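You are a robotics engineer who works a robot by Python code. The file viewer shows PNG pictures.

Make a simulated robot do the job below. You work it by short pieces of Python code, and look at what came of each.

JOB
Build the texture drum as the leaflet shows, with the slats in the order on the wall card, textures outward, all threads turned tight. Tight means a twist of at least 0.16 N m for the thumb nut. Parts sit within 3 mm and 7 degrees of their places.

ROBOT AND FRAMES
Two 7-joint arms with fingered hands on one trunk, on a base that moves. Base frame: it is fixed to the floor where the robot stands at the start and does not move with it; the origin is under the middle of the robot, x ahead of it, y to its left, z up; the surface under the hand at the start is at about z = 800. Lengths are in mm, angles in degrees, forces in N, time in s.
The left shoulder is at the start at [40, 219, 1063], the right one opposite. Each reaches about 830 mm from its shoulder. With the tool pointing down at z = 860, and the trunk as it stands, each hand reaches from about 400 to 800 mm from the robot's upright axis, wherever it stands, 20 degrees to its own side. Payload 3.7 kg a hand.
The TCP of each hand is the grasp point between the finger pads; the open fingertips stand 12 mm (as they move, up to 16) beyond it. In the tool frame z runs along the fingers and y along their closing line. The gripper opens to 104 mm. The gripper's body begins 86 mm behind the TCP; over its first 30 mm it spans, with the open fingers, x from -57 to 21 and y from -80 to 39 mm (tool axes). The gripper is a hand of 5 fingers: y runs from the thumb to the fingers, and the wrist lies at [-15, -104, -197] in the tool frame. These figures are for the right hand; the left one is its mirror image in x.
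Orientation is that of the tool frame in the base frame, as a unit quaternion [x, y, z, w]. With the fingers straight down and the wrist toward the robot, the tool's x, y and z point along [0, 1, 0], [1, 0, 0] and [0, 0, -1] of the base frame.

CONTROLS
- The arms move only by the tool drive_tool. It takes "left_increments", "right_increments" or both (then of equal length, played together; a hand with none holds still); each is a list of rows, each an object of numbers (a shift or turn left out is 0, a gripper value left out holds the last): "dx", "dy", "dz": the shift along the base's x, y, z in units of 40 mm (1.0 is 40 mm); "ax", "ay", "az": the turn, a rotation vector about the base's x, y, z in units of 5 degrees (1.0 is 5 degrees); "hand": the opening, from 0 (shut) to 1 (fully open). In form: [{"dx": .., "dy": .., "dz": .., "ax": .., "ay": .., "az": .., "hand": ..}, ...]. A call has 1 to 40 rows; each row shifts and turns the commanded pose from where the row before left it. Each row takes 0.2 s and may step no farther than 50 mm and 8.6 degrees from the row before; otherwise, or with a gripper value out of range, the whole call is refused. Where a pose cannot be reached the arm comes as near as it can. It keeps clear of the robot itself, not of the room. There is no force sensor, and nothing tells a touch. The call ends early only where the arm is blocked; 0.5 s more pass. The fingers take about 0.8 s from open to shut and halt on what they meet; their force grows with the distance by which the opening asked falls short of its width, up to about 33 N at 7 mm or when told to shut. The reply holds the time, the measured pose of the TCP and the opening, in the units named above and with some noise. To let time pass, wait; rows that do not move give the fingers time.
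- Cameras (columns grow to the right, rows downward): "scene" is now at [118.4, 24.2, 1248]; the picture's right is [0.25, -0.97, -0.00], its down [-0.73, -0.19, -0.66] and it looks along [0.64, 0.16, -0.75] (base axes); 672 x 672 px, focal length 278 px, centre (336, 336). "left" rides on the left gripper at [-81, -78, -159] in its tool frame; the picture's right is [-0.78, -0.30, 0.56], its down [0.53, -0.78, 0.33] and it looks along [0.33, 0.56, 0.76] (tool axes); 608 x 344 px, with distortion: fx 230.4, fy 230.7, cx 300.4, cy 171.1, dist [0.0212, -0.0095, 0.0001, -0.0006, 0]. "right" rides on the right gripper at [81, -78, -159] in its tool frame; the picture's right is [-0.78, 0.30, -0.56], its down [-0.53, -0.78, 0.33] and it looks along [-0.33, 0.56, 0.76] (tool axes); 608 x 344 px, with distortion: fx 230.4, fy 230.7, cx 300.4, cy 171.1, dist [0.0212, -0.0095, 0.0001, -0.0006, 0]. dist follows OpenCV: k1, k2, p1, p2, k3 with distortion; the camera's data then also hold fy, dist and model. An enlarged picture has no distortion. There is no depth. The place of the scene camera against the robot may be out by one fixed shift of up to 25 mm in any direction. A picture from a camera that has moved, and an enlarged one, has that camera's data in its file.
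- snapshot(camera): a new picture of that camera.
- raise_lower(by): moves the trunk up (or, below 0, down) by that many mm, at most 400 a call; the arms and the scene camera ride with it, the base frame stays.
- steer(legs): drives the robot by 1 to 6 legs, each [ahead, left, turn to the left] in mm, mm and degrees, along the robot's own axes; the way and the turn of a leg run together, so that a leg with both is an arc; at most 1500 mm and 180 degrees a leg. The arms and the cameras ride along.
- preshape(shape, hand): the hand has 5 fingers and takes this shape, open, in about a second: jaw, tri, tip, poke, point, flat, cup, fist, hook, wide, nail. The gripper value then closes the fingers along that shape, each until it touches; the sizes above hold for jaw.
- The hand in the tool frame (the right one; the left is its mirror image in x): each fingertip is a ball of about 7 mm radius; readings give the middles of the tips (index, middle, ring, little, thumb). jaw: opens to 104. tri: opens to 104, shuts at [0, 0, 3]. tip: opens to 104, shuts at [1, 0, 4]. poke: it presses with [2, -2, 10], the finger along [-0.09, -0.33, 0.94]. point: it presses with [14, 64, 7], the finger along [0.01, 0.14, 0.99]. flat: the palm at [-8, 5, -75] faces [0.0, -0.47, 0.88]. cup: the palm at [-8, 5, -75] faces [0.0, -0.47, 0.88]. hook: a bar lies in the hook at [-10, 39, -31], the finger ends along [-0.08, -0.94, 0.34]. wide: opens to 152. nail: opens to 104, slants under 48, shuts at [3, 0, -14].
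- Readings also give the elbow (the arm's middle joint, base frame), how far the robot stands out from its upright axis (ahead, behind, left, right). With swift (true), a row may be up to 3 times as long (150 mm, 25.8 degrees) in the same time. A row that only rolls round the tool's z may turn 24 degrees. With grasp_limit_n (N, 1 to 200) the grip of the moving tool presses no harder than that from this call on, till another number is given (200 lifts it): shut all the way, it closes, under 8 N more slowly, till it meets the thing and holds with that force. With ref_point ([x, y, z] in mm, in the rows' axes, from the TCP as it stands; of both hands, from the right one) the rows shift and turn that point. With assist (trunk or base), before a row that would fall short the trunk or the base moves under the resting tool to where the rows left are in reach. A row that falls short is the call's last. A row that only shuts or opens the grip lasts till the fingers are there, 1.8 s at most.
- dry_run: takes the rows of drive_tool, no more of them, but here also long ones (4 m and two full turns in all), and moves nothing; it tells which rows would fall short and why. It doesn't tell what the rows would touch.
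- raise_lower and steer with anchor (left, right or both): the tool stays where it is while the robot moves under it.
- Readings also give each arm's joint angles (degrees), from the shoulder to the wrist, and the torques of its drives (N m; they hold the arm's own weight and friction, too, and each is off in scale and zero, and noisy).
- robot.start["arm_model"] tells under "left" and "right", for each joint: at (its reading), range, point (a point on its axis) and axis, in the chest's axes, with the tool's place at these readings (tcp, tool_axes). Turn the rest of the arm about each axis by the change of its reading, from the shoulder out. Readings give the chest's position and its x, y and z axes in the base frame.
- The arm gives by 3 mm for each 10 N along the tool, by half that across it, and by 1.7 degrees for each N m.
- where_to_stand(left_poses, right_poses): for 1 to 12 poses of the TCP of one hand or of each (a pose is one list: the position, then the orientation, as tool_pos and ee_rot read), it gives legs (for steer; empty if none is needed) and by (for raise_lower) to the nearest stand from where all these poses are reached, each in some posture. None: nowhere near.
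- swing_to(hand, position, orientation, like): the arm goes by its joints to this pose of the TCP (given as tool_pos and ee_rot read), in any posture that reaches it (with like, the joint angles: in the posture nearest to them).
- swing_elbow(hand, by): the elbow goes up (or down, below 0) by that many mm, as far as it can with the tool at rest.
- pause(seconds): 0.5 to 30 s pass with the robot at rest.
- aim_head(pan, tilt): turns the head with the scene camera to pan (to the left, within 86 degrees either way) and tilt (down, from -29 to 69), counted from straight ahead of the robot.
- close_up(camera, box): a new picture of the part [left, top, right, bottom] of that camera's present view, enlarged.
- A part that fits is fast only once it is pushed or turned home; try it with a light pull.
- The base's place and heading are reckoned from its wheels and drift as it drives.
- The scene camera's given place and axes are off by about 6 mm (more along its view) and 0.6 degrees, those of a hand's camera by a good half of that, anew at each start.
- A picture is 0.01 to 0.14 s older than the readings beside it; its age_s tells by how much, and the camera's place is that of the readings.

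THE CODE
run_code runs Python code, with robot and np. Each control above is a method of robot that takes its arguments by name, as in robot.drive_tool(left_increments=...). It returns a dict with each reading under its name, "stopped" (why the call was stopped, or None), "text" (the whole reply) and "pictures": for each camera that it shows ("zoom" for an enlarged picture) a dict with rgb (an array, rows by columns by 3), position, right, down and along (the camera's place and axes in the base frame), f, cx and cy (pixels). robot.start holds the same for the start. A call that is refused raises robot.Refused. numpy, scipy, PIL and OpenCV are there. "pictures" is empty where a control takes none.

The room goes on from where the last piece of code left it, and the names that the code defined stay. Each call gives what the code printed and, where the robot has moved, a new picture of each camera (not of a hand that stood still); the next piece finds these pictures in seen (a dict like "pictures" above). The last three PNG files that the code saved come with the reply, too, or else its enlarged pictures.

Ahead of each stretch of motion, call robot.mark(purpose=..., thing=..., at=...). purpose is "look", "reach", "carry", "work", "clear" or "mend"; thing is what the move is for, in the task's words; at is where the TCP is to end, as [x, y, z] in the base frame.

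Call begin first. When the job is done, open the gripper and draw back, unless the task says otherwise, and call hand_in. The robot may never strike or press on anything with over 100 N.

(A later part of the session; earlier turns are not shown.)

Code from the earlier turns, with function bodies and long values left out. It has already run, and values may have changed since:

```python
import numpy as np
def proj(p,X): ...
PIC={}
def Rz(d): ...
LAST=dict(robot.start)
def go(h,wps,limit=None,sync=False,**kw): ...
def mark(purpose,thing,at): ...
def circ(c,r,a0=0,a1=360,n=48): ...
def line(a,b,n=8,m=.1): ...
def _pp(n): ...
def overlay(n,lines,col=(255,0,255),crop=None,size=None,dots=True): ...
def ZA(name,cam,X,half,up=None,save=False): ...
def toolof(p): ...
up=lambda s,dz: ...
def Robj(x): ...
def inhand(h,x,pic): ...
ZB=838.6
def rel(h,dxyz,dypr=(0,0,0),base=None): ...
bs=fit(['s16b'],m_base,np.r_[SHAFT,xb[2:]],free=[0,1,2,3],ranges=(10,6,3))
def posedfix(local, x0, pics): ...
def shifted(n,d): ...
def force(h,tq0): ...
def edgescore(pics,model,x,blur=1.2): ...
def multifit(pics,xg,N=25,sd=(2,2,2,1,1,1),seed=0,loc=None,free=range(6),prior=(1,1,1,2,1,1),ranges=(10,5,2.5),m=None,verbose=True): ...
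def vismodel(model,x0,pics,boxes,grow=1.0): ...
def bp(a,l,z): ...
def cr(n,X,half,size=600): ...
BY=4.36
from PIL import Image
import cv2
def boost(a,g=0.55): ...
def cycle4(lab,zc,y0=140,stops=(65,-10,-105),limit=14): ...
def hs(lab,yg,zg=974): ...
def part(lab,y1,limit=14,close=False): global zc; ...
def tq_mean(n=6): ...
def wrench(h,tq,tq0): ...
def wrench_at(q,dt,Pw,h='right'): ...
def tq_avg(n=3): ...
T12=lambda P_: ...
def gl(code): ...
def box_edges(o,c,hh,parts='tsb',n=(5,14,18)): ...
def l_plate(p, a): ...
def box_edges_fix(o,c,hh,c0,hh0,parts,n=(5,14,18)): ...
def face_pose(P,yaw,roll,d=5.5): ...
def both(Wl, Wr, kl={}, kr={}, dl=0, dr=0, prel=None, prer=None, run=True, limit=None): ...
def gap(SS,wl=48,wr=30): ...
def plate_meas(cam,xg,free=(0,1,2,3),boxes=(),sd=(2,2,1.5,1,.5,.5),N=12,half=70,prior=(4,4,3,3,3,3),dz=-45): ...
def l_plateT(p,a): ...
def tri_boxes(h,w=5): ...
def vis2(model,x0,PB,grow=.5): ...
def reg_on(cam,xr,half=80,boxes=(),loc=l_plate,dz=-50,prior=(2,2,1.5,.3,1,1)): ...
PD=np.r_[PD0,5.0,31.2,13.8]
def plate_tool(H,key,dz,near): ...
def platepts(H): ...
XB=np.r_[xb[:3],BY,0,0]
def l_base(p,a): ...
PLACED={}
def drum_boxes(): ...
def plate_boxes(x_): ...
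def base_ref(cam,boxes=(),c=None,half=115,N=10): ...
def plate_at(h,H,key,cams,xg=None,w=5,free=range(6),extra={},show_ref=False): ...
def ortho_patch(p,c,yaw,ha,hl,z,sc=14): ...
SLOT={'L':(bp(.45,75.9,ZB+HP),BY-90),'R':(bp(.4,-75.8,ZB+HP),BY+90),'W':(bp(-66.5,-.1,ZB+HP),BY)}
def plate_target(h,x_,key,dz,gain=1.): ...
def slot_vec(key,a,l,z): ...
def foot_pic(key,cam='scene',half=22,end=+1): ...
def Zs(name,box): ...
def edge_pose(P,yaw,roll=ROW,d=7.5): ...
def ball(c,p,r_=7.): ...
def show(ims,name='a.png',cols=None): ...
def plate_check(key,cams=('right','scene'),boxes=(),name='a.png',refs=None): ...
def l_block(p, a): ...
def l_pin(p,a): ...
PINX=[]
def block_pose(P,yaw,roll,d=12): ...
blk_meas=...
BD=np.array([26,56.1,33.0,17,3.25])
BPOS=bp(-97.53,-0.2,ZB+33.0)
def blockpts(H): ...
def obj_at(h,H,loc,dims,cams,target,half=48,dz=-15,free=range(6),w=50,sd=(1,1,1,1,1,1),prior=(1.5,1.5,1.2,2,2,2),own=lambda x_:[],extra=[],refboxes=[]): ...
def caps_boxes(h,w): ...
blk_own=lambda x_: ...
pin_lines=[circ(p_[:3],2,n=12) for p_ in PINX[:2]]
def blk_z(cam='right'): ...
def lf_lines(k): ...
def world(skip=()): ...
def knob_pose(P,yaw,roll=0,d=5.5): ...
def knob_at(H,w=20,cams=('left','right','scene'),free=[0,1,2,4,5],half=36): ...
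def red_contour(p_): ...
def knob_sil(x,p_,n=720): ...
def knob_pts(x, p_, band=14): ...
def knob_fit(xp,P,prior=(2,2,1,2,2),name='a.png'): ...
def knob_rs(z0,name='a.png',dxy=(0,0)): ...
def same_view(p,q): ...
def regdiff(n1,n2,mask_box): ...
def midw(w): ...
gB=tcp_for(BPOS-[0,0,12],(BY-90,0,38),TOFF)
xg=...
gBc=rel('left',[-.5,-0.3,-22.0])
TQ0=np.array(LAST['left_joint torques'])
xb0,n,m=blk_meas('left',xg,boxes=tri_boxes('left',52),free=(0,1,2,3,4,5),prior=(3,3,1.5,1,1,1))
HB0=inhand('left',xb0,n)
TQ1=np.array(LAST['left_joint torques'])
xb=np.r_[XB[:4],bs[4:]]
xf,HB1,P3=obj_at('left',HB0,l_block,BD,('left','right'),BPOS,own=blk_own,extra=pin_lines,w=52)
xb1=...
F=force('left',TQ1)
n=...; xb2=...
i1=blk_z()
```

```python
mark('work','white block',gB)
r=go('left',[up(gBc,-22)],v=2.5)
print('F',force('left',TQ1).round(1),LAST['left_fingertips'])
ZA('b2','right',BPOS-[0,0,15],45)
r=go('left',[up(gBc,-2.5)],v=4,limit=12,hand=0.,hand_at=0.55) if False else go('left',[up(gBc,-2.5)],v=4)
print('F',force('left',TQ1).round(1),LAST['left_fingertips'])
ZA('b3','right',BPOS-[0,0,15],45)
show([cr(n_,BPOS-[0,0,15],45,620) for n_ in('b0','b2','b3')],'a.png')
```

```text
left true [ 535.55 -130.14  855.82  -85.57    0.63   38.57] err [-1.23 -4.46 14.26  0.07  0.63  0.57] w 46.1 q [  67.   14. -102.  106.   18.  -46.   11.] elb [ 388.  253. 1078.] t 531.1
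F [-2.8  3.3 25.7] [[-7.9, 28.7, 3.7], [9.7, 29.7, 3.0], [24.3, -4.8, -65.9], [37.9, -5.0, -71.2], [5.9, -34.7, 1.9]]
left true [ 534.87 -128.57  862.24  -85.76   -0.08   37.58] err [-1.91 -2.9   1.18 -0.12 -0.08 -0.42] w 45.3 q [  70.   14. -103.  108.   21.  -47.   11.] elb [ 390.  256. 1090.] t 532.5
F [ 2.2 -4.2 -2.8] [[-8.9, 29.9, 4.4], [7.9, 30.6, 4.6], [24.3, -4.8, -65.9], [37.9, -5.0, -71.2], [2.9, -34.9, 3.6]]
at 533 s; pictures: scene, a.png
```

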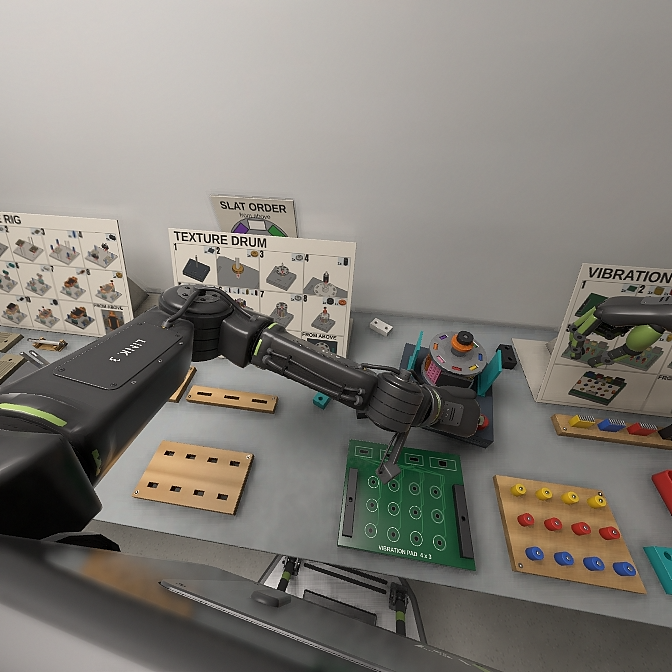

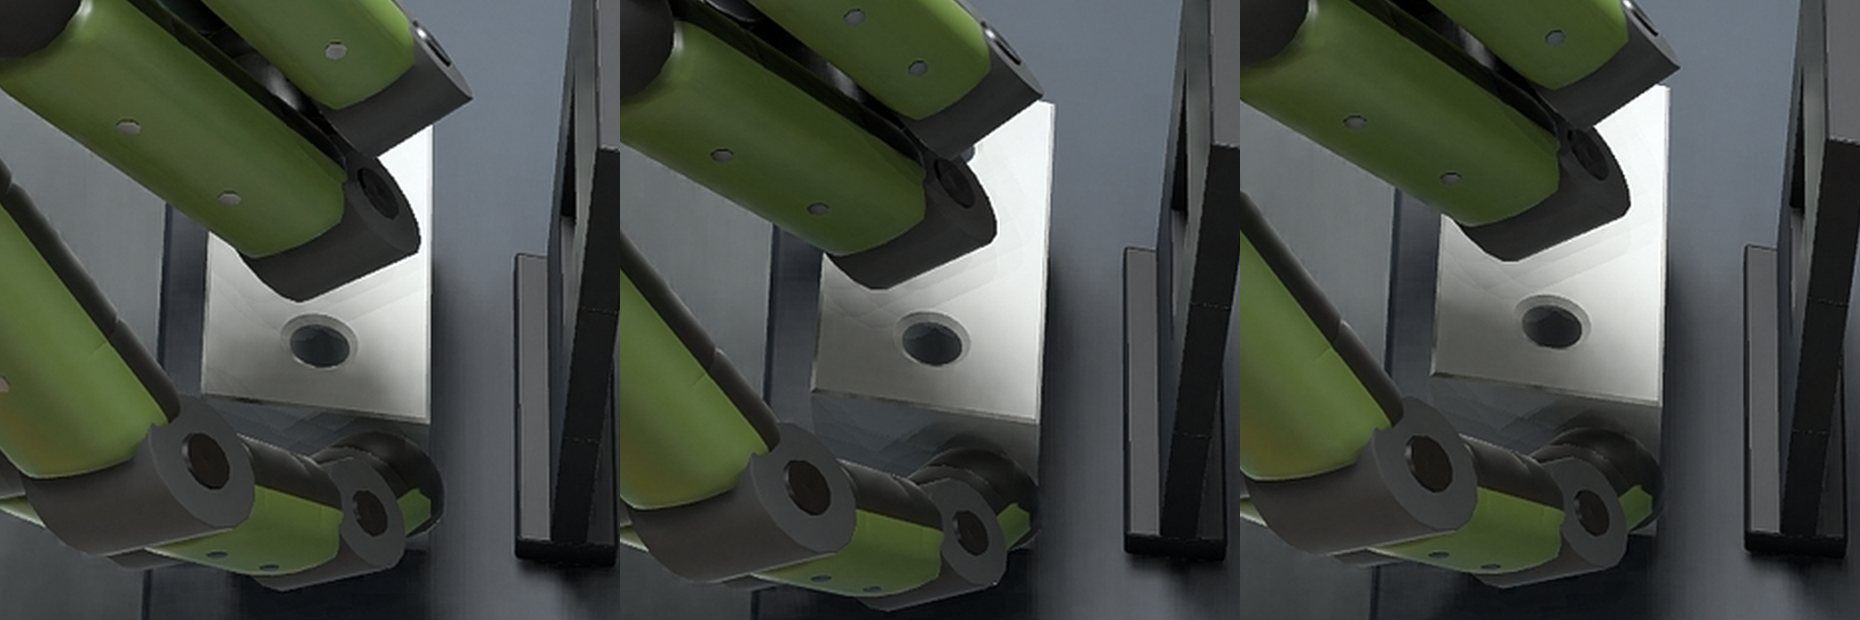

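```python
def regto(n1,n2):
    A,B_=PIC[n1],PIC[n2];a=A['rgb'];b=same_view(B_,A)
    ga=cv2.cvtColor(a,cv2.COLOR_RGB2GRAY).astype(np.float32);gb=cv2.cvtColor(b,cv2.COLOR_RGB2GRAY).astype(np.float32)
    q=proj(A,np.array([bp(-75,-27,ZB),bp(-60,27,ZB+5),bp(-75,27,ZB),bp(-60,-27,ZB)])).reshape(-1,2);x0,y0=q.min(0).astype(int)-20;x1_,y1=q.max(0).astype(int)+20
    T=ga[y0:y1,x0:x1_];res=cv2.matchTemplate(gb[y0-40:y1+40,x0-40:x1_+40],T,cv2.TM_CCOEFF_NORMED);j,i=np.unravel_index(res.argmax(),res.shape)
    M=np.array([[1,0,i-40],[0,1,j-40]],np.float32);return cv2.warpAffine(b,M,a.shape[1::-1],flags=cv2.INTER_CUBIC|cv2.WARP_INVERSE_MAP),(i-40,j-40,round(float(res.max()),2))
ims=[]
c=proj(PIC['b0'],BPOS+Rz(BY)@[10,-28,-14]).astype(int)
for n_ in('Rq','r524ob','r526ob','b0','b1','b2','b3'):
    b,info=regto('b0',n_);print(n_,info)
    im=boost(b[c[1]-190:c[1]+190,c[0]-130:c[0]+140],.7).copy()
    for y in(100,150,300):im[y,::4]=(255,0,255)
    im[::4,160]=(255,0,255);cv2.putText(im,n_,(5,20),0,.7,(255,255,0),2);ims.append(im)
Image.fromarray(np.hstack(ims)).save('a.png')
```

```text
Rq (np.int64(-3), np.int64(-2), 0.98)
r524ob (np.int64(4), np.int64(4), 0.99)
r526ob (np.int64(5), np.int64(6), 0.99)
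b0 (np.int64(0), np.int64(0), 1.0)
b1 (np.int64(9), np.int64(6), 0.98)
b2 (np.int64(13), np.int64(9), 0.96)
b3 (np.int64(-4), np.int64(-2), 0.99)
at 533 s; pictures: a.png
```

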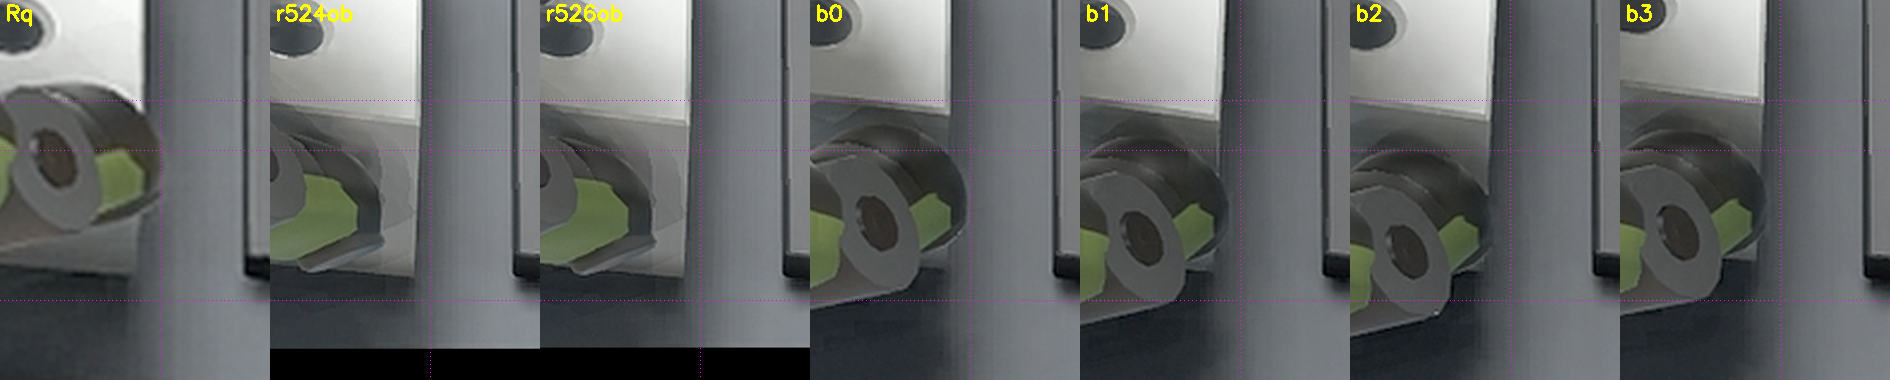

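```python
ks_=list(PIC);i0_=ks_.index('s447foot');print(ks_[i0_-50:i0_+8])
P,yw=SLOT['R'];c=np.r_[P[:2],ZB+3]+Rz(BY)@[-24,0,0]
feet=[k for k in ks_ if k.endswith('foot')];print(feet)
ims=[]
for k in feet:
    im=boost(cr(k,c,16,380),.6).copy();cv2.putText(im,k,(5,20),0,.7,(255,255,0),2)
    for y in range(40,380,40):im[y,::6]=(255,0,255)
    ims.append(im)
Image.fromarray(np.hstack(ims)).save('a.png')
for k in ks_[i0_-45:i0_+8]:
    if k.startswith('r') and k.endswith('pl'):t,R=toolof(PIC[k]);print(k,t.round(2))
```

```text
['r400bref', 's401bref', 'r402pl', 's403pl', 'r404bref', 's405bref', 'r406pl', 's407pl', 'r408bref', 's409bref', 'r410pl', 's411pl', 's412foot', 'r413bref', 's414bref', 'r415pl', 's416pl', 's417foot', 'r418bref', 's419bref', 'r420pl', 's421pl', 's422foot', 'lf_a', 'lf_b', 'lf_c', 'r423bref', 's424bref', 'r425pl', 's426pl', 'r427bref', 's428bref', 'r429pl', 's430pl', 'r431bref', 's432bref', 'r433pl', 's434pl', 'r435bref', 's436bref', 'r437pl', 's438pl', 'r439bref', 's440bref', 'r441pl', 's442pl', 'r443bref', 's444bref', 'r445pl', 's446pl', 's447foot', 'r448bref', 's449bref', 'r450pl', 's451pl', 's452foot', 'l453plate', 'l454plate']
['s412foot', 's417foot', 's422foot', 's447foot', 's452foot']
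r406pl [ 643.68 -190.99  941.25]
r410pl [ 644.24 -191.26  932.53]
r415pl [ 642.29 -191.93  931.97]
r420pl [ 643.62 -191.69  934.11]
r425pl [ 643.28 -192.23  947.26]
r429pl [ 643.65 -192.64  947.92]
r433pl [ 640.75 -191.88  949.3 ]
r437pl [ 640.81 -192.02  949.4 ]
r441pl [ 642.95 -193.18  940.43]
r445pl [ 644.59 -192.89  930.8 ]
r450pl [ 642.47 -192.02  933.13]
at 533 s; pictures: a.png
```

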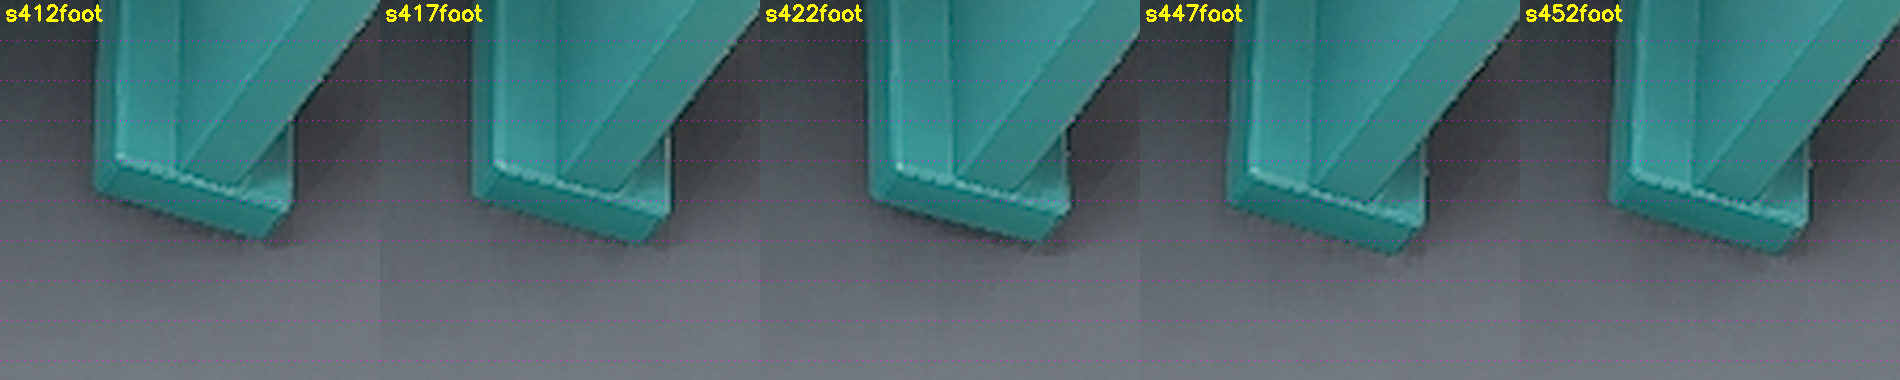

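```python
def regpair(n1,n2,X,half=45,rng=40):
    A,B_=PIC[n1],PIC[n2];a=A['rgb'];b=same_view(B_,A);out=[]
    ga=cv2.cvtColor(a,cv2.COLOR_RGB2GRAY).astype(np.float32);gb=cv2.cvtColor(b,cv2.COLOR_RGB2GRAY).astype(np.float32)
    gb=cv2.copyMakeBorder(gb,rng,rng,rng,rng,cv2.BORDER_REPLICATE)
    for lab,x in X.items():
        q=proj(A,np.array(x)).round().astype(int);x0,y0=q-half
        if x0<0 or y0<0 or x0+2*half>ga.shape[1] or y0+2*half>ga.shape[0]:continue
        res=cv2.matchTemplate(gb[y0:y0+2*half+2*rng,x0:x0+2*half+2*rng],ga[y0:y0+2*half,x0:x0+2*half],cv2.TM_CCOEFF_NORMED);j,i=np.unravel_index(res.argmax(),res.shape)
        try:
            dx=.5*(res[j,i-1]-res[j,i+1])/(res[j,i-1]-2*res[j,i]+res[j,i+1]);dy=.5*(res[j-1,i]-res[j+1,i])/(res[j-1,i]-2*res[j,i]+res[j+1,i])
        except Exception:dx=dy=0
        J=(proj(A,np.array(x)+[0,0,1.])-proj(A,np.array(x)))
        print('  ',lab,'shift',np.round([i-rng+dx,j-rng+dy],1),'ncc',round(float(res.max()),3),'px per mm up',J.round(1))
    return a,b
Pf=np.r_[P[:2],ZB]
X={'guard foot front':Pf+Rz(BY)@[-27,-5,3],'guard foot back':Pf+Rz(BY)@[27,-5,3],'guard top front':P+Rz(BY)@[-27,0,0],'disc low':bp(-38,-38,858),'disc top':bp(-38,-38,928),'pin3':PINX[2][:3]-[0,0,5],'window slot':bp(-67,-16,ZB),'base corner':bp(-119.5,-99.9,ZB),'base back corner':bp(70,-99.9,ZB)}
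ims=[]
for n1,n2 in(('s416pl','s421pl'),('r415pl','r420pl'),('s446pl','s451pl'),('r445pl','r450pl')):
    print(n1,n2);a,b=regpair(n1,n2,X);ims.append(boost(np.dstack([a[...,1],b[...,1],b[...,1]]),.7))
Image.fromarray(ims[2]).save('a.png');Image.fromarray(ims[3]).save('b.png')
```

```text
s416pl s421pl
   guard foot front shift [9.3 5.4] ncc 0.984 px per mm up [ 1.7 -2.2]
   guard foot back shift [ 4.7 -0.6] ncc 0.976 px per mm up [ 1.7 -2.3]
   guard top front shift [4.1 9.1] ncc 0.97 px per mm up [ 2.2 -2.7]
   disc low shift [0.9 2.8] ncc 0.99 px per mm up [ 1.6 -2.3]
   disc top shift [1.2 2.3] ncc 0.922 px per mm up [ 1.9 -2.7]
   pin3 shift [2.2 4. ] ncc 0.987 px per mm up [ 1.8 -2. ]
   window slot shift [1.5 2.8] ncc 0.968 px per mm up [ 1.4 -2.1]
   base back corner shift [2.3 1. ] ncc 0.877 px per mm up [ 1.7 -2.3]
r415pl r420pl
   guard foot front shift [ 3.9 -0.2] ncc 0.988 px per mm up [ 1.  -1.3]
   guard foot back shift [ 5.  -6.3] ncc 0.982 px per mm up [ 1.7 -0.9]
   guard top front shift [-1.  2.] ncc 0.965 px per mm up [ 2.  -2.6]
   disc low shift [ 5.9 -2.3] ncc 0.989 px per mm up [ 1.1 -2. ]
   pin3 shift [10.  -0.8] ncc 0.995 px per mm up [ 0.  -1.9]
   window slot shift [ 7.2 -0.2] ncc 0.992 px per mm up [ 0.8 -2.1]
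   base back corner shift [ 3.8 -4.7] ncc 0.994 px per mm up [ 2.2 -0.4]
s446pl s451pl
   guard foot front shift [5.6 1. ] ncc 0.985 px per mm up [ 1.7 -2.2]
   guard foot back shift [4.8 4.1] ncc 0.992 px per mm up [ 1.7 -2.3]
   guard top front shift [4.6 0.6] ncc 0.969 px per mm up [ 2.2 -2.7]
   disc low shift [ 7.1 -0.9] ncc 0.985 px per mm up [ 1.6 -2.3]
   disc top shift [ 4.9 -2.4] ncc 0.919 px per mm up [ 1.9 -2.7]
   pin3 shift [4.4 1.9] ncc 0.987 px per mm up [ 1.8 -2. ]
   window slot shift [2.8 0.7] ncc 0.973 px per mm up [ 1.4 -2.1]
   base back corner shift [3.  0.9] ncc 0.96 px per mm up [ 1.7 -2.3]
r445pl r450pl
   guard foot front shift [11.   7.6] ncc 0.993 px per mm up [ 1.1 -1.5]
   guard foot back shift [9.6 5.8] ncc 0.985 px per mm up [ 1.8 -1.1]
   guard top front shift [0.3 8.9] ncc 0.949 px per mm up [ 2.2 -2.9]
   disc low shift [12.  13.9] ncc 0.989 px per mm up [ 1.2 -2.1]
   pin3 shift [15.6 11.8] ncc 0.991 px per mm up [ 0.1 -2.1]
   window slot shift [11.9  9.9] ncc 0.994 px per mm up [ 0.8 -2.2]
   base back corner shift [8.3 6.7] ncc 0.993 px per mm up [ 2.3 -0.6]
at 533 s; pictures: a.png, b.png
```

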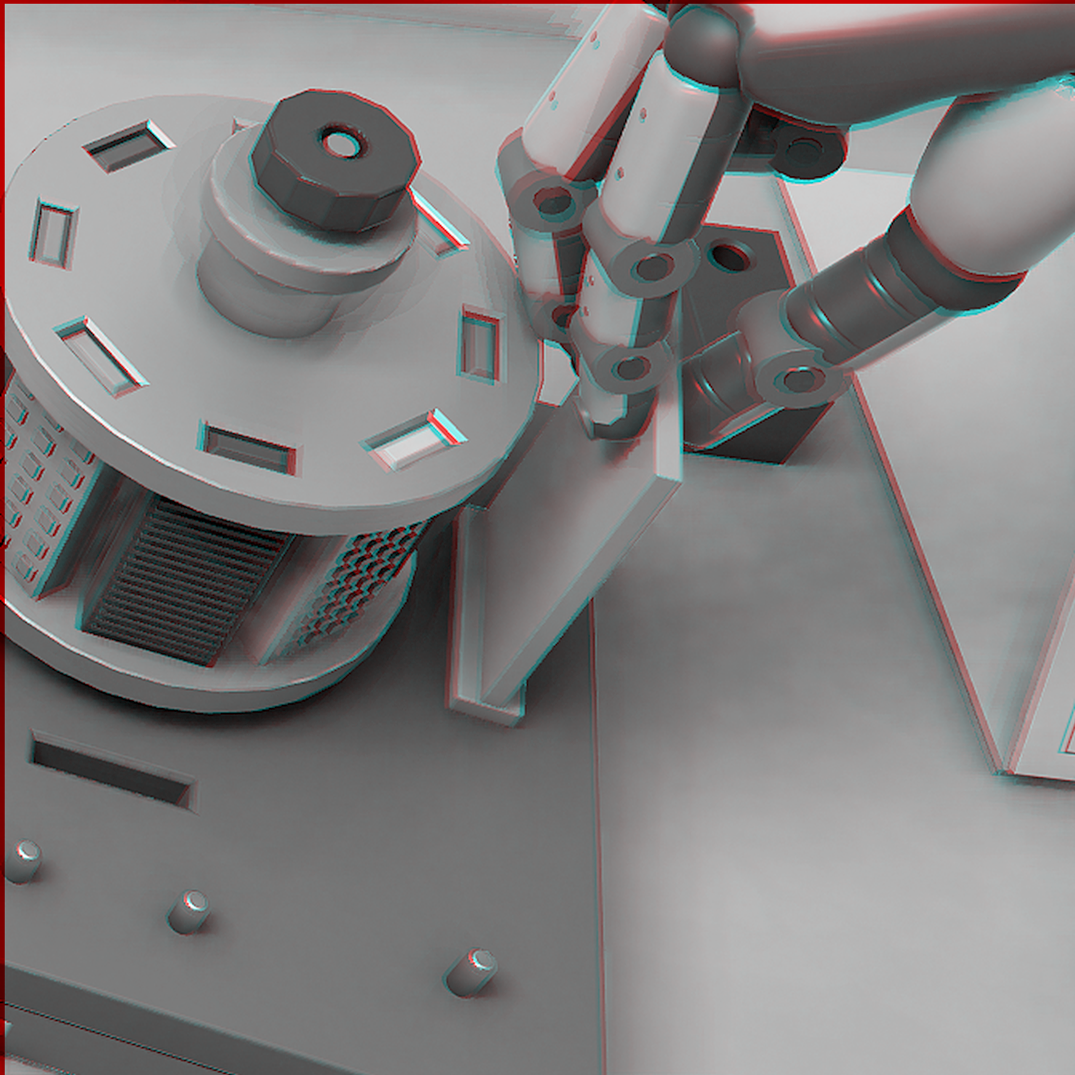

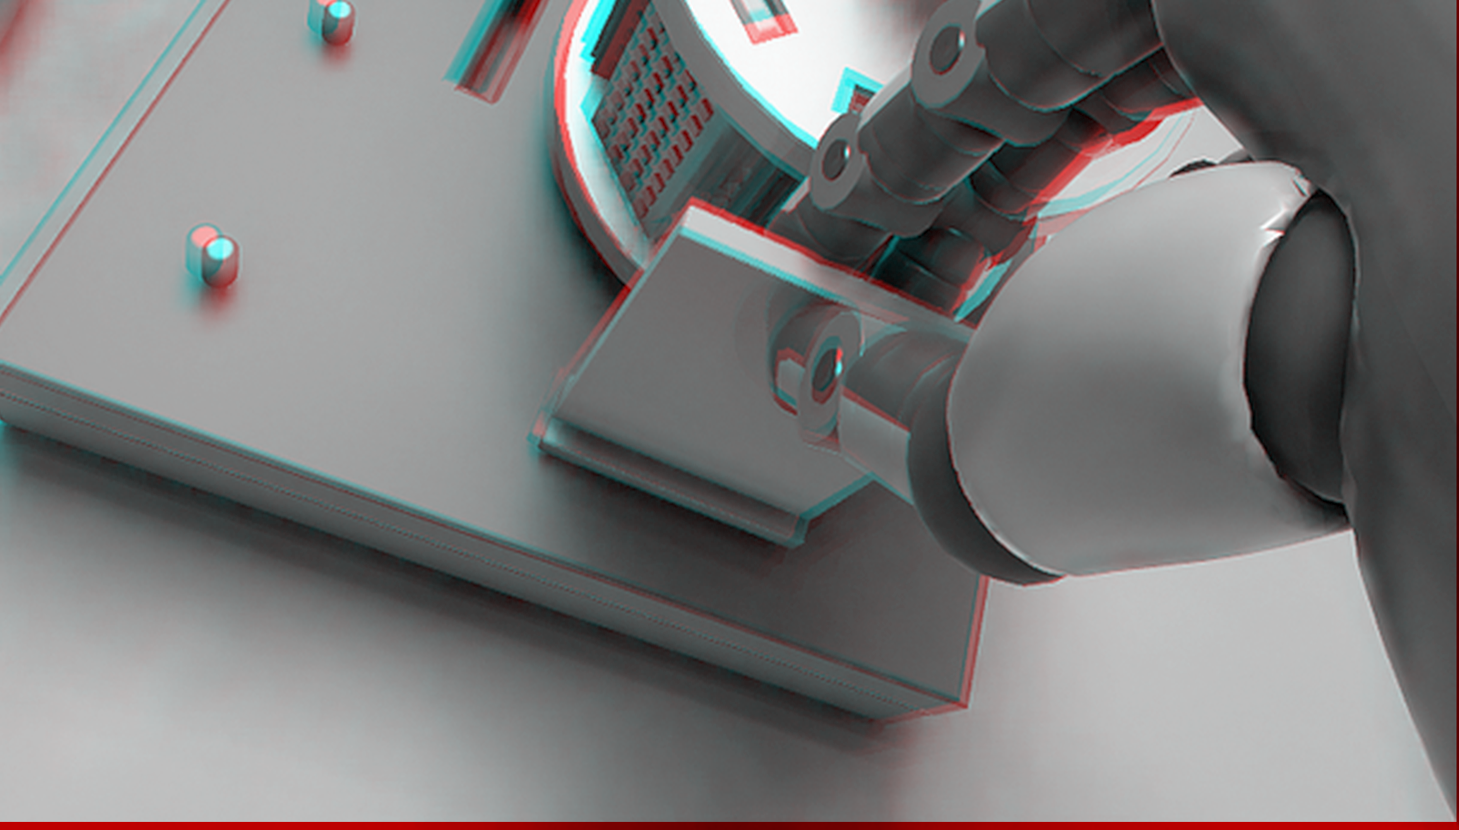

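```python
def sfit(n,key='R',boxes=()):
    P,yw=SLOT[key];xg_=np.r_[P,yw,0,0,PD];own=PLACED.pop(key,None)
    m=vismodel(posedfix(l_base,XB,[n]),XB,[n],drum_boxes()+plate_boxes(xg_),.2)
    d=multifit([n],XB,N=10,sd=(1.5,1.5,1,.2,0,0),free=[0,1,2,3],m=m,prior=(2,2,1,.3,.2,.2),ranges=(14,7,2.5),verbose=False)
    PLACED[key]=own;return d
P,yw=SLOT['R'];ims=[]
names=['s411pl','s416pl','s421pl','s446pl','s451pl','s478bref','s496bref']
ref=PIC['s446pl']
for k in names:
    p=PIC[k];print(k,round(p['f']),np.round(p['position'],1))
    row=[]
    for X_ in(P+Rz(BY)@[-27,0,0],np.r_[P[:2],ZB]+Rz(BY)@[-27,0,3],PINX[2][:3]):
        im=boost(cr(k,X_,9,260),.7).copy();im[130,::4]=(255,0,255);im[::4,130]=(255,0,255);row.append(im)
    im=np.vstack(row);cv2.putText(im,k,(5,20),0,.7,(255,255,0),2);ims.append(im)
Image.fromarray(np.hstack(ims)).save('a.png')
```

```text
s411pl 2672 [ 219.6  -29.9 1387. ]
s416pl 2672 [ 219.   -29.9 1387.1]
s421pl 2672 [ 220.9  -29.7 1386.8]
s446pl 2672 [ 218.6  -29.7 1387.2]
s451pl 2672 [ 220.9  -29.7 1385.6]
s478bref 2658 [ 222.6  -32.9 1388.1]
s496bref 2660 [ 221.5  -32.6 1388.2]
at 533 s; pictures: a.png
```

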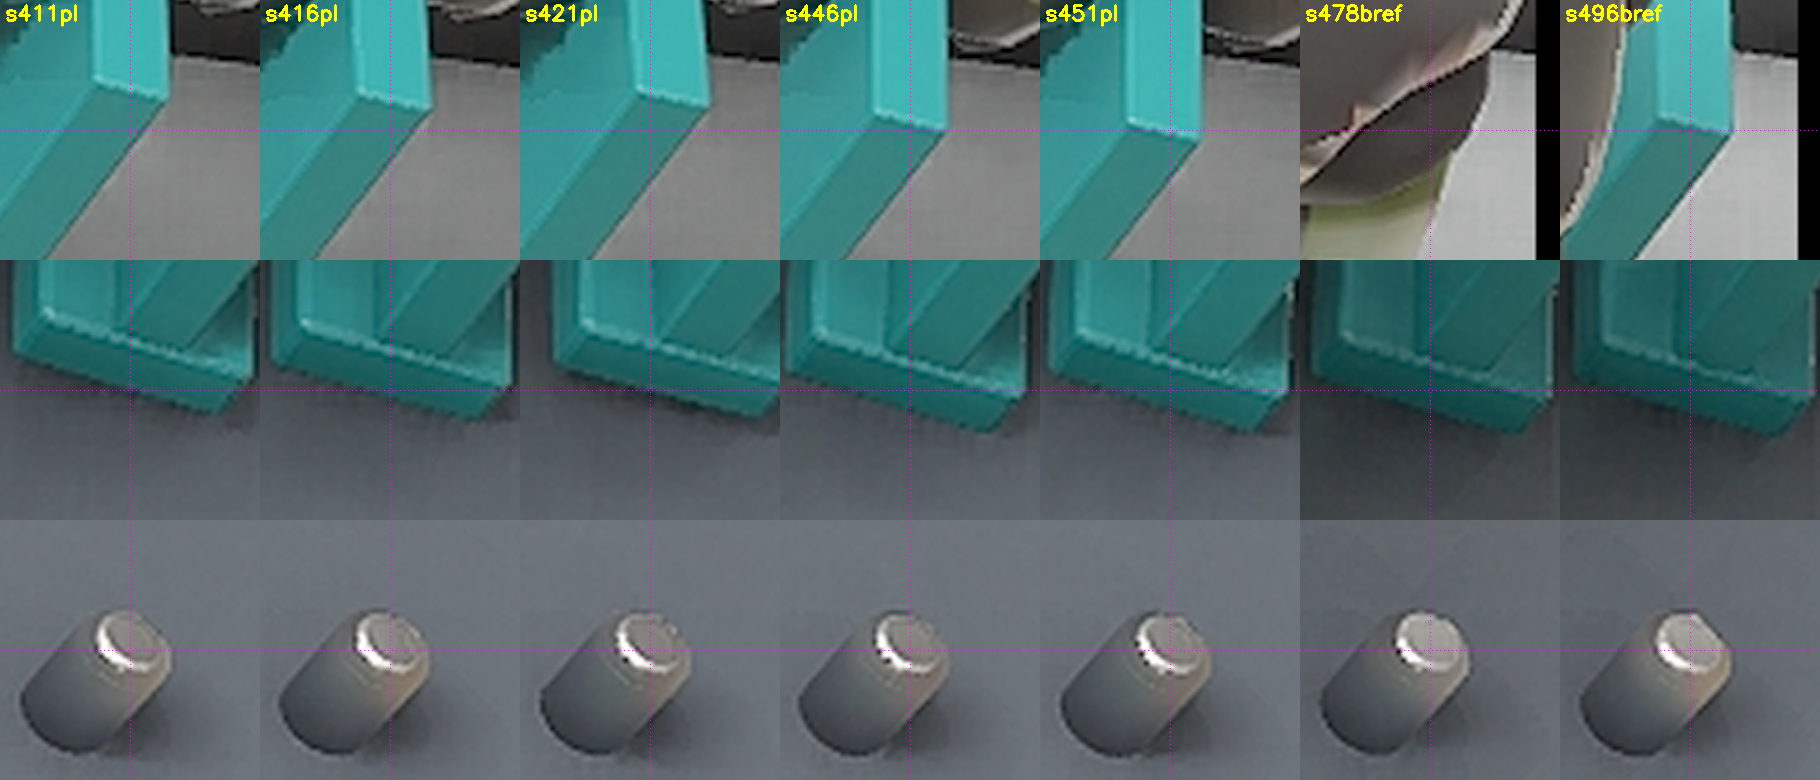

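```python
PL_,ywL=SLOT['L'];PW_,ywW=SLOT['W']
cL=np.r_[PL_[:2],ZB+2]+Rz(BY)@[-22,0,0];cW=np.r_[PW_[:2],ZB+2]+Rz(BY)@[0,24,0];cWr=np.r_[PW_[:2],ZB+2]+Rz(BY)@[0,-24,0];cR=np.r_[P[:2],ZB+2]+Rz(BY)@[-22,0,0]
ZA('fL','left',cL,20);ZA('fWr','right',cWr,20);ZA('fR','right',cR,20)
ims=[boost(cr('fL',cL,20,620),.6),boost(cr('fWr',cWr,20,620),.5),boost(cr('fR',cR,20,620),.6)]
show(ims,'a.png')
print([k for k in PIC if k.startswith('l') and k[1:4].isdigit() and int(k[1:4])>505])
```

```text
['l506blk', 'l507blk', 'l508blk', 'l509bref', 'l512ob', 'l515bref', 'l517ob', 'l519bref', 'l521ob', 'l529knob', 'l530knob', 'l531k', 'l532knob', 'l533knob', 'l534bref', 'l537ob', 'l540bref', 'l543ob', 'l546bref', 'l549ob', 'l552bref', 'l555ob', 'l562knob', 'l567knob', 'l572knob', 'l577knob', 'l582knob', 'l595blk', 'l596blk', 'l597bref', 'l598bref', 'l600ob', 'l602blk', 'l603blk']
at 533 s; pictures: a.png
```

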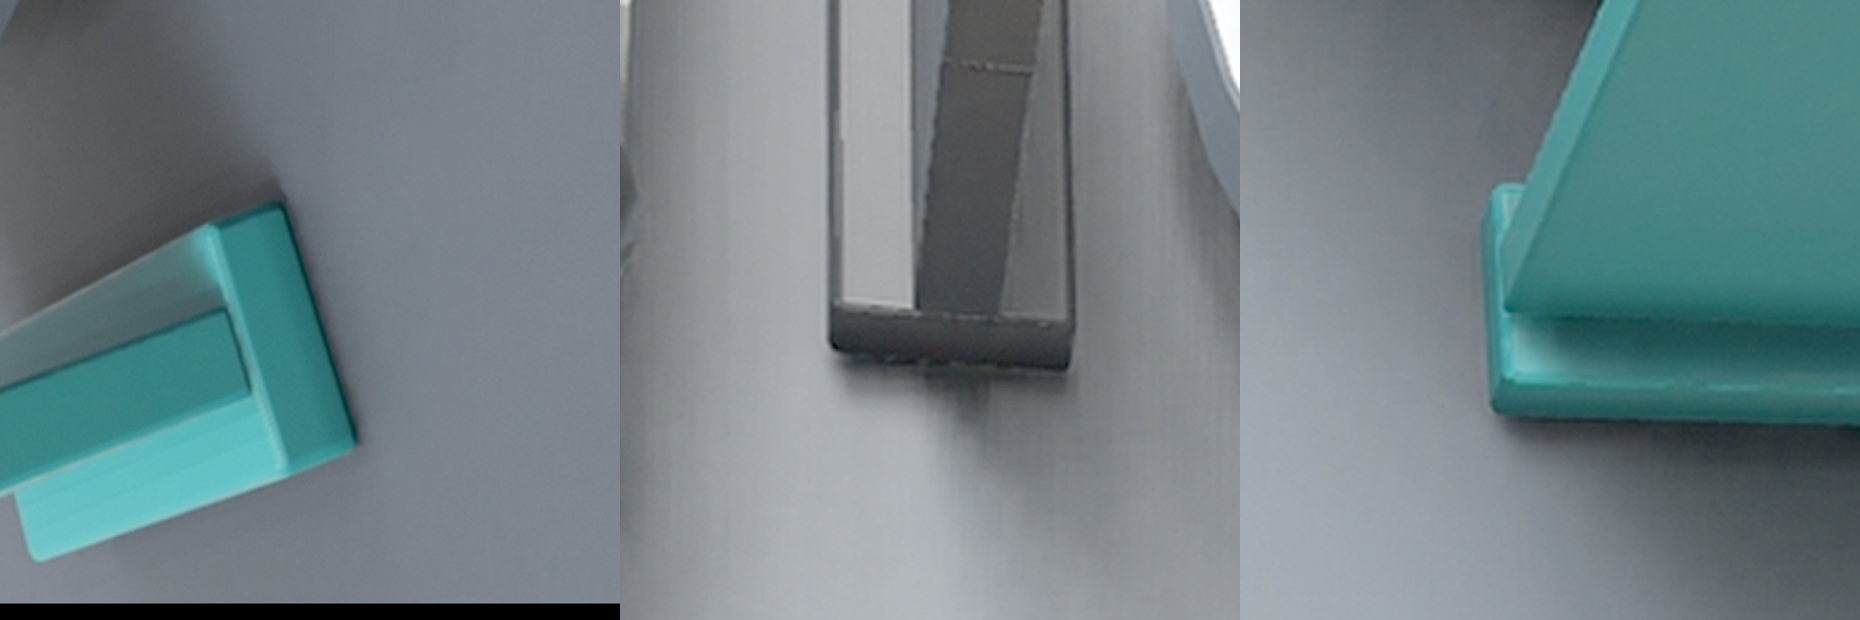

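```python
def blk_now(dz):
    xq,n,m=blk_meas('left',xg+np.r_[xb0[:3]-xg[:3]+[0,0,dz],np.zeros(len(xg)-3)],boxes=tri_boxes('left',52),free=(0,1,2,3,4,5),prior=(3,3,1.5,1,1,1),N=20)
    H=inhand('left',xq,n);print('   in hand',H[0].round(2),'vs seated',(xq[:6]-xb0[:6]).round(2));return xq,H,overlay(n,m(xq,_pp(n)),crop=80,size=600)
xq0,Hq0,i0=blk_now(3.5)
mark('mend','white block',up(gB,8))
r=go('left',[rel('left',[0,0,11.5])],v=2.5,limit=13,hand=0.)
print('F',force('left',TQ1).round(1),LAST['left_fingertips'])
xq1,Hq1,i1=blk_now(15)
ZA('b4','right',BPOS-[0,0,15],45)
show([i0,i1,cr('b4',BPOS-[0,0,10],45,600)],'a.png')
```

```text
left block [ 536.34 -125.1   877.79    3.97   -0.54   -0.19] d [ 0.19  0.67 -1.65 -0.39] score 1.04
   in hand [ 10.84  -3.38 -11.27] vs seated [ 0.19  0.67  1.85 -0.63 -0.38  1.12]
left true [ 534.9  -127.38  872.41  -85.76   -0.15   37.53] err [-1.88 -1.7  -0.15 -0.12 -0.15 -0.47] w 47.8 q [  71.   15. -102.  109.   22.  -48.   11.] elb [ 393.  258. 1094.] t 533.8
F [ 0.4 -0.2 -1.3] [[-8.9, 29.9, 4.4], [7.9, 30.6, 4.6], [24.3, -4.8, -65.9], [37.9, -5.0, -71.2], [4.9, -34.8, 3.3]]
left block [ 537.38 -123.75  888.54    3.52    0.53    0.67] d [ 1.23  2.01 -2.4  -0.84] score 1.02
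   in hand [ 11.99  -3.47 -11.12] vs seated [ 1.23  2.01 12.6  -1.08  0.7   1.97]
at 534 s; pictures: scene, left, a.png
```

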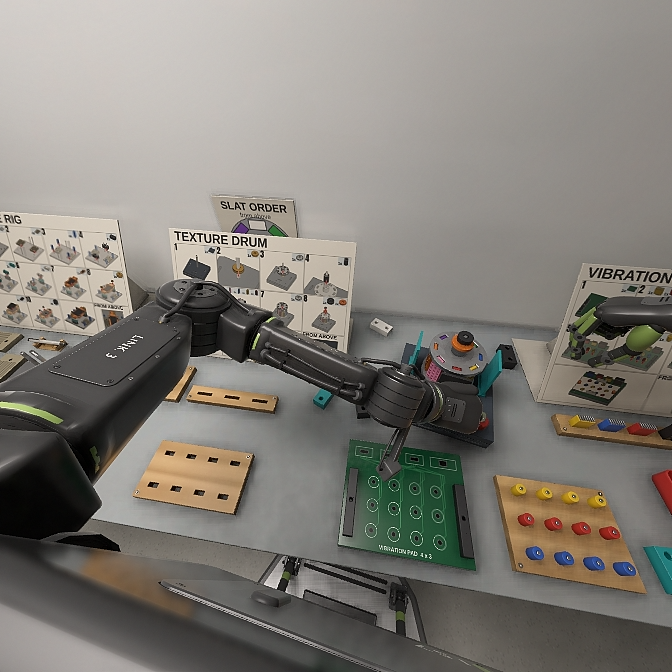

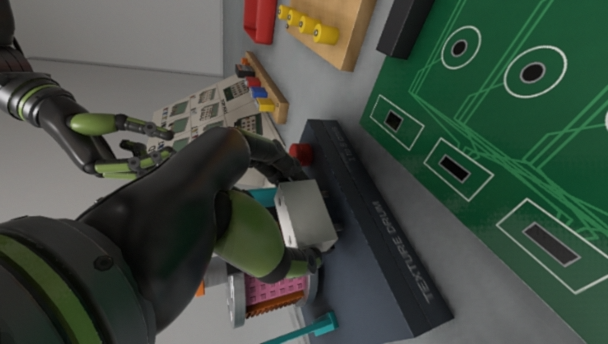

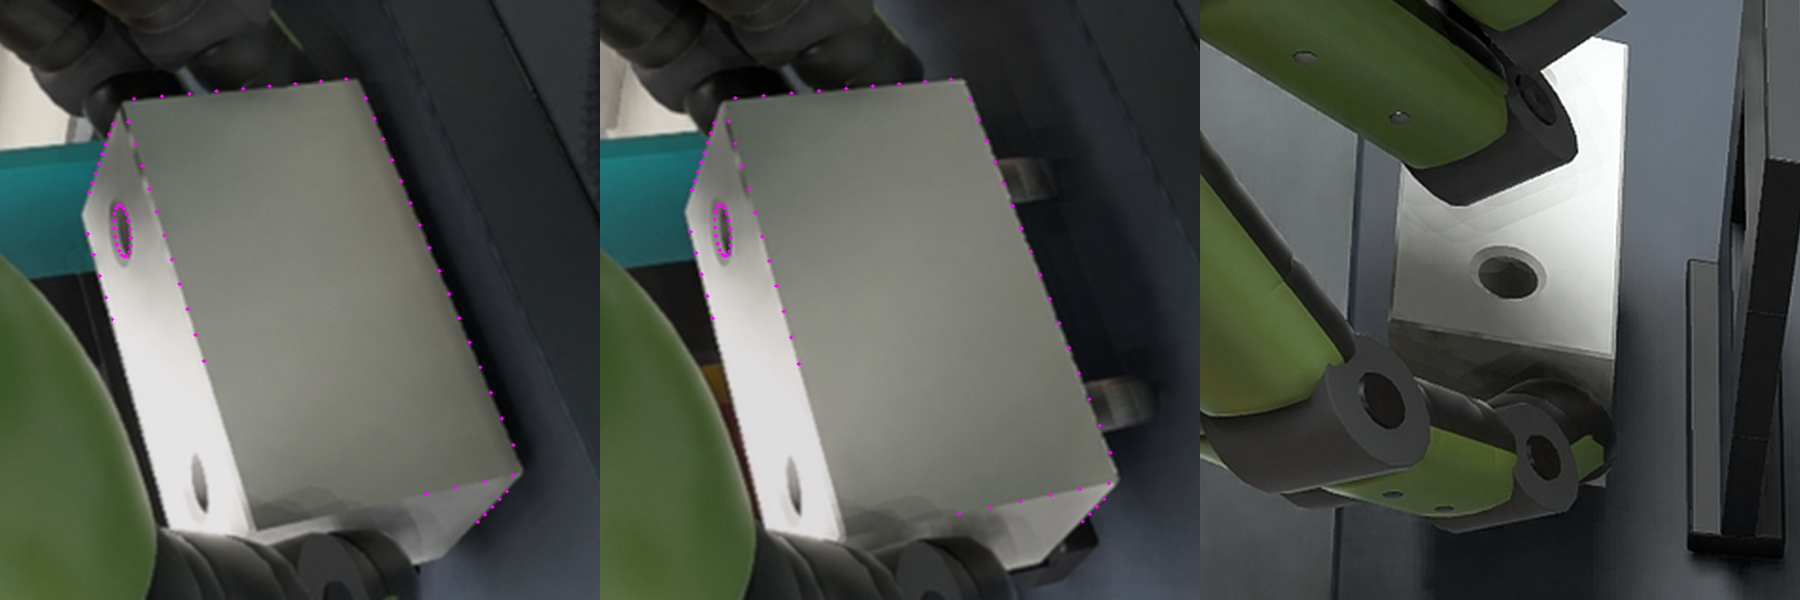

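```python
xf,HB2,P3=obj_at('left',Hq1,l_block,BD,('left','right'),BPOS,own=blk_own,extra=pin_lines,w=52);print(HB2[0].round(2))
# compare with the first lift, from which it went in freely
ims=[]
for k in('l602blk',[k for k in PIC if k.endswith('blk')][-1]):
    ims.append(boost(cr(k,np.r_[BPOS[:2],ZB+14]+[0,0,3],36,800),.6))
show(ims,'b.png')
```

```text
left off [0.39 0.49 0.87] yaw -0.06 score 0.56
right off [1.33 0.77 0.09] yaw -0.12 score 1.17
pred bottom-seat (a,l,up) [-0.51  3.33 16.07] top [-0.15  2.99 16.07] yaw -0.84 lean [ 0.63 -0.58]
fit  bottom-seat (a,l,up) [ 2.13  2.1  14.87] top [ 0.86  1.93 14.85] yaw -1.87 lean [-2.21 -0.3 ]
score 0.99
[12.05 -2.41 -9.54]
at 534 s; pictures: a.png, b.png
```

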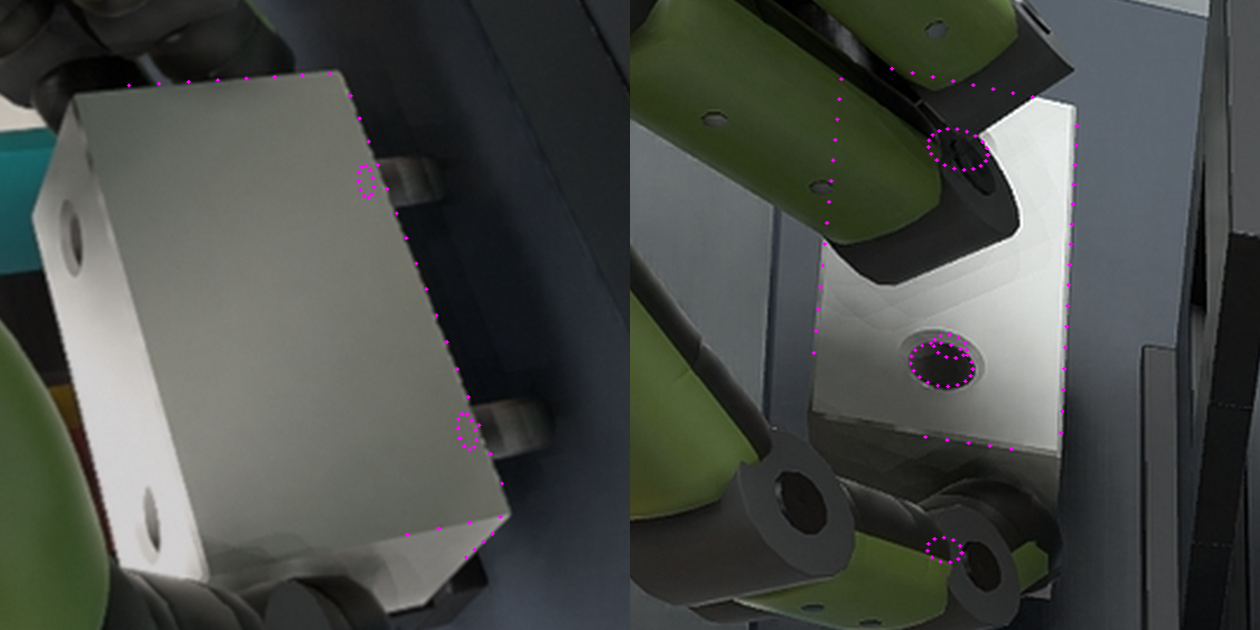

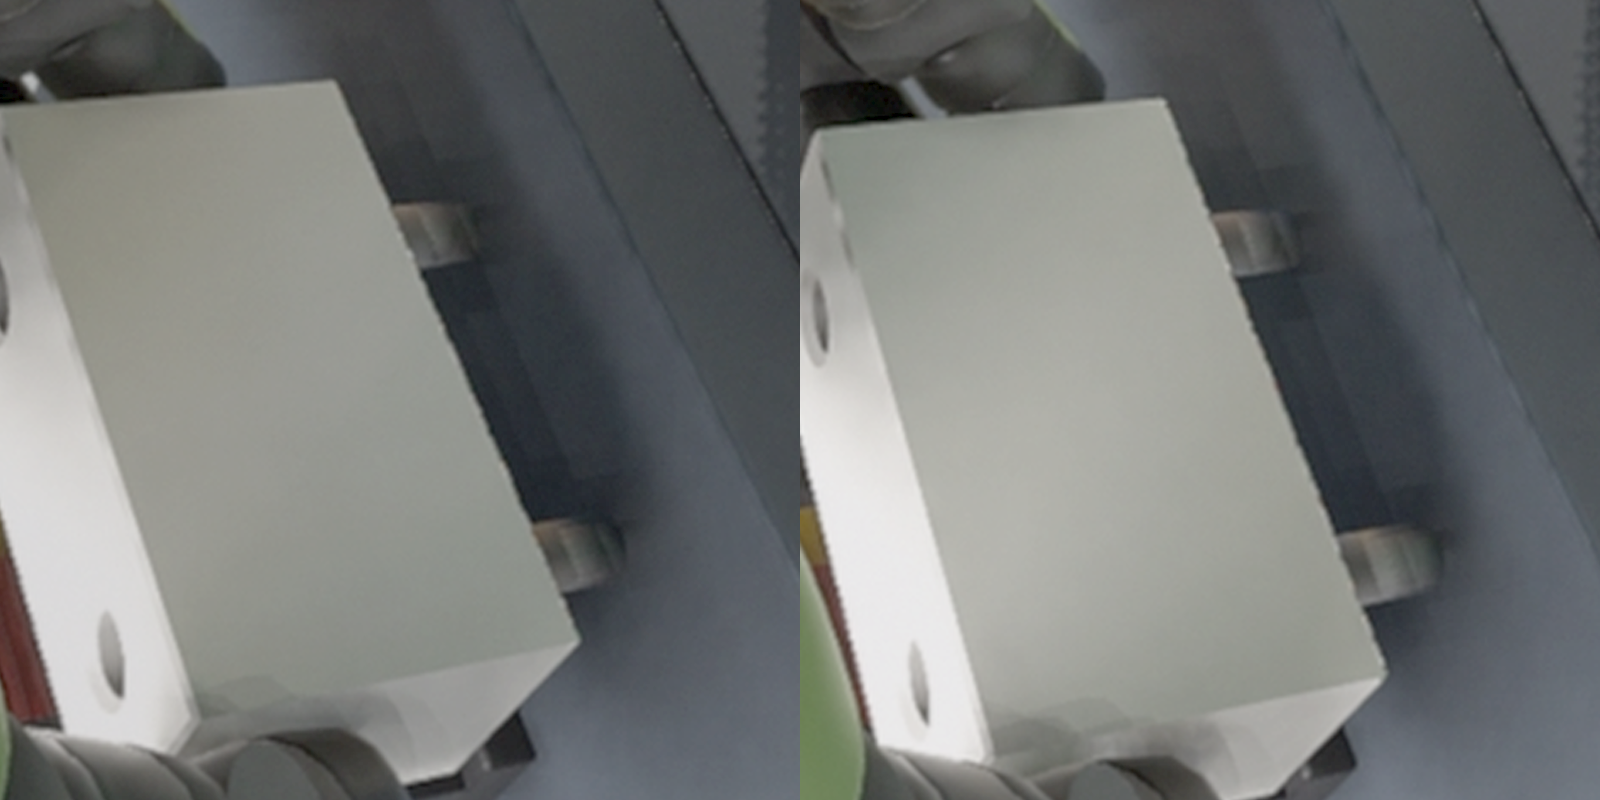

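```python
def mblk(x_,p):
    c=x_[:3];R=Robj(x_);a,b,h=13,28.05,33
    if p['cam']=='left':
        L=[line([-a,-b,-h],[-a,b,-h],20),line([-a,-b,0],[-a,-b,-h],14),line([-a,b,-6],[-a,b,-h],10),line([-a,-b,0],[a,-b,0],8),line([a,-b,0],[a,14,0],14),line([-a,b,-h],[4,b,-h],8),line([-a,-10,0],[-a,b,0],12)]
    else:
        L=[line([a,-b,0],[a,b,0],20),line([-a,-b,0],[a,-b,0],14),line([-a,-b,0],[-a,-2,0],10),line([8,b,0],[a,b,0],4),circ([0,-17,0],3.25,n=16),line([a,-b,0],[a,-b,-10],5)]
    return [l@R.T+c for l in L]
def pinreg(n):
    # shift of the left camera from the two pins and the base's front edge
    def m(x_,p):
        d=x_[:3]-XB[:3];L=[]
        for k in(0,1):
            c=np.r_[PINX[k][:2],ZB]+d;v=(c-p['position'])*[1,1,0];v/=np.linalg.norm(v);u=np.array([-v[1],v[0],0])
            L+=[line(c+s*2.99*u+[0,0,.8],c+s*2.99*u+[0,0,6],8) for s in(1,-1)]
            an=np.linspace(-1.1,1.1,9);L.append(c+2.99*(np.outer(np.cos(an),-v)+np.outer(np.sin(an),u)))
        L.append(line(bp(-119.54,-55,xb[2])+d,bp(-119.54,-5,xb[2])+d,20));return L
    d=multifit([n],XB,N=16,sd=(1,1,1,0,0,0),free=[0,1,2],m=m,prior=(1.5,1.5,1.5,1,1,1),ranges=(14,7,2.5),verbose=False);return d[:3]-XB[:3],overlay(n,m(d,_pp(n)),crop=40,size=470)
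def blk2(nl,nr,shr,dz):
    shl,im0=pinreg(nl);Pp=[shifted(nl,shl),shifted(nr,shr)];x0=np.r_[BPOS+[0,0,dz],BY,0,0,BD]
    x_=multifit(Pp,x0,N=30,sd=(1,1,1,1,1,1),m=mblk,prior=(2,2,2,2,2,2),ranges=(18,8,2.5),verbose=False);Ry=Rz(BY)
    b=x_[:3]+Robj(x_)@[0,0,-33]
    print('shl',shl.round(2),'bottom',(Ry.T@(b-[BPOS[0],BPOS[1],ZB])).round(2),'top',(Ry.T@(x_[:3]-BPOS)).round(2),'yaw',round(x_[3]-BY,2),'lean',np.degrees((Ry.T@Robj(x_)[:,2])[:2]).round(2),'score',round(edgescore(Pp,mblk,x_),2))
    return x_,[im0]+[overlay(p_,mblk(x_,p_),crop=40,size=470) for p_ in Pp]
obs=[k for k in PIC if k.endswith('ob')][-4:];print(obs)
xA,iA=blk2(obs[0] if obs[0][0]=='l' else 'l600ob','r601ob',np.array([2.64,-.23,-.02]),15)
xB_,iB=blk2(obs[-2],obs[-1],np.array([1.33,.77,.09]),15)
Image.fromarray(np.vstack([np.hstack(iA),np.hstack(iB)])).save('a.png')
```

```text
['r601ob', 'r605ob', 'l610ob', 'r611ob']
shl [ 0.97 -0.29  2.13] bottom [-0.33  1.31 15.81] top [-0.83  1.31 15.81] yaw -0.05 lean [-0.87 -0.  ] score 1.06
shl [0.43 0.98 0.86] bottom [ 0.24  2.24 15.49] top [ 0.81  1.79 15.48] yaw -1.43 lean [ 0.99 -0.8 ] score 1.1
at 534 s; pictures: a.png
```

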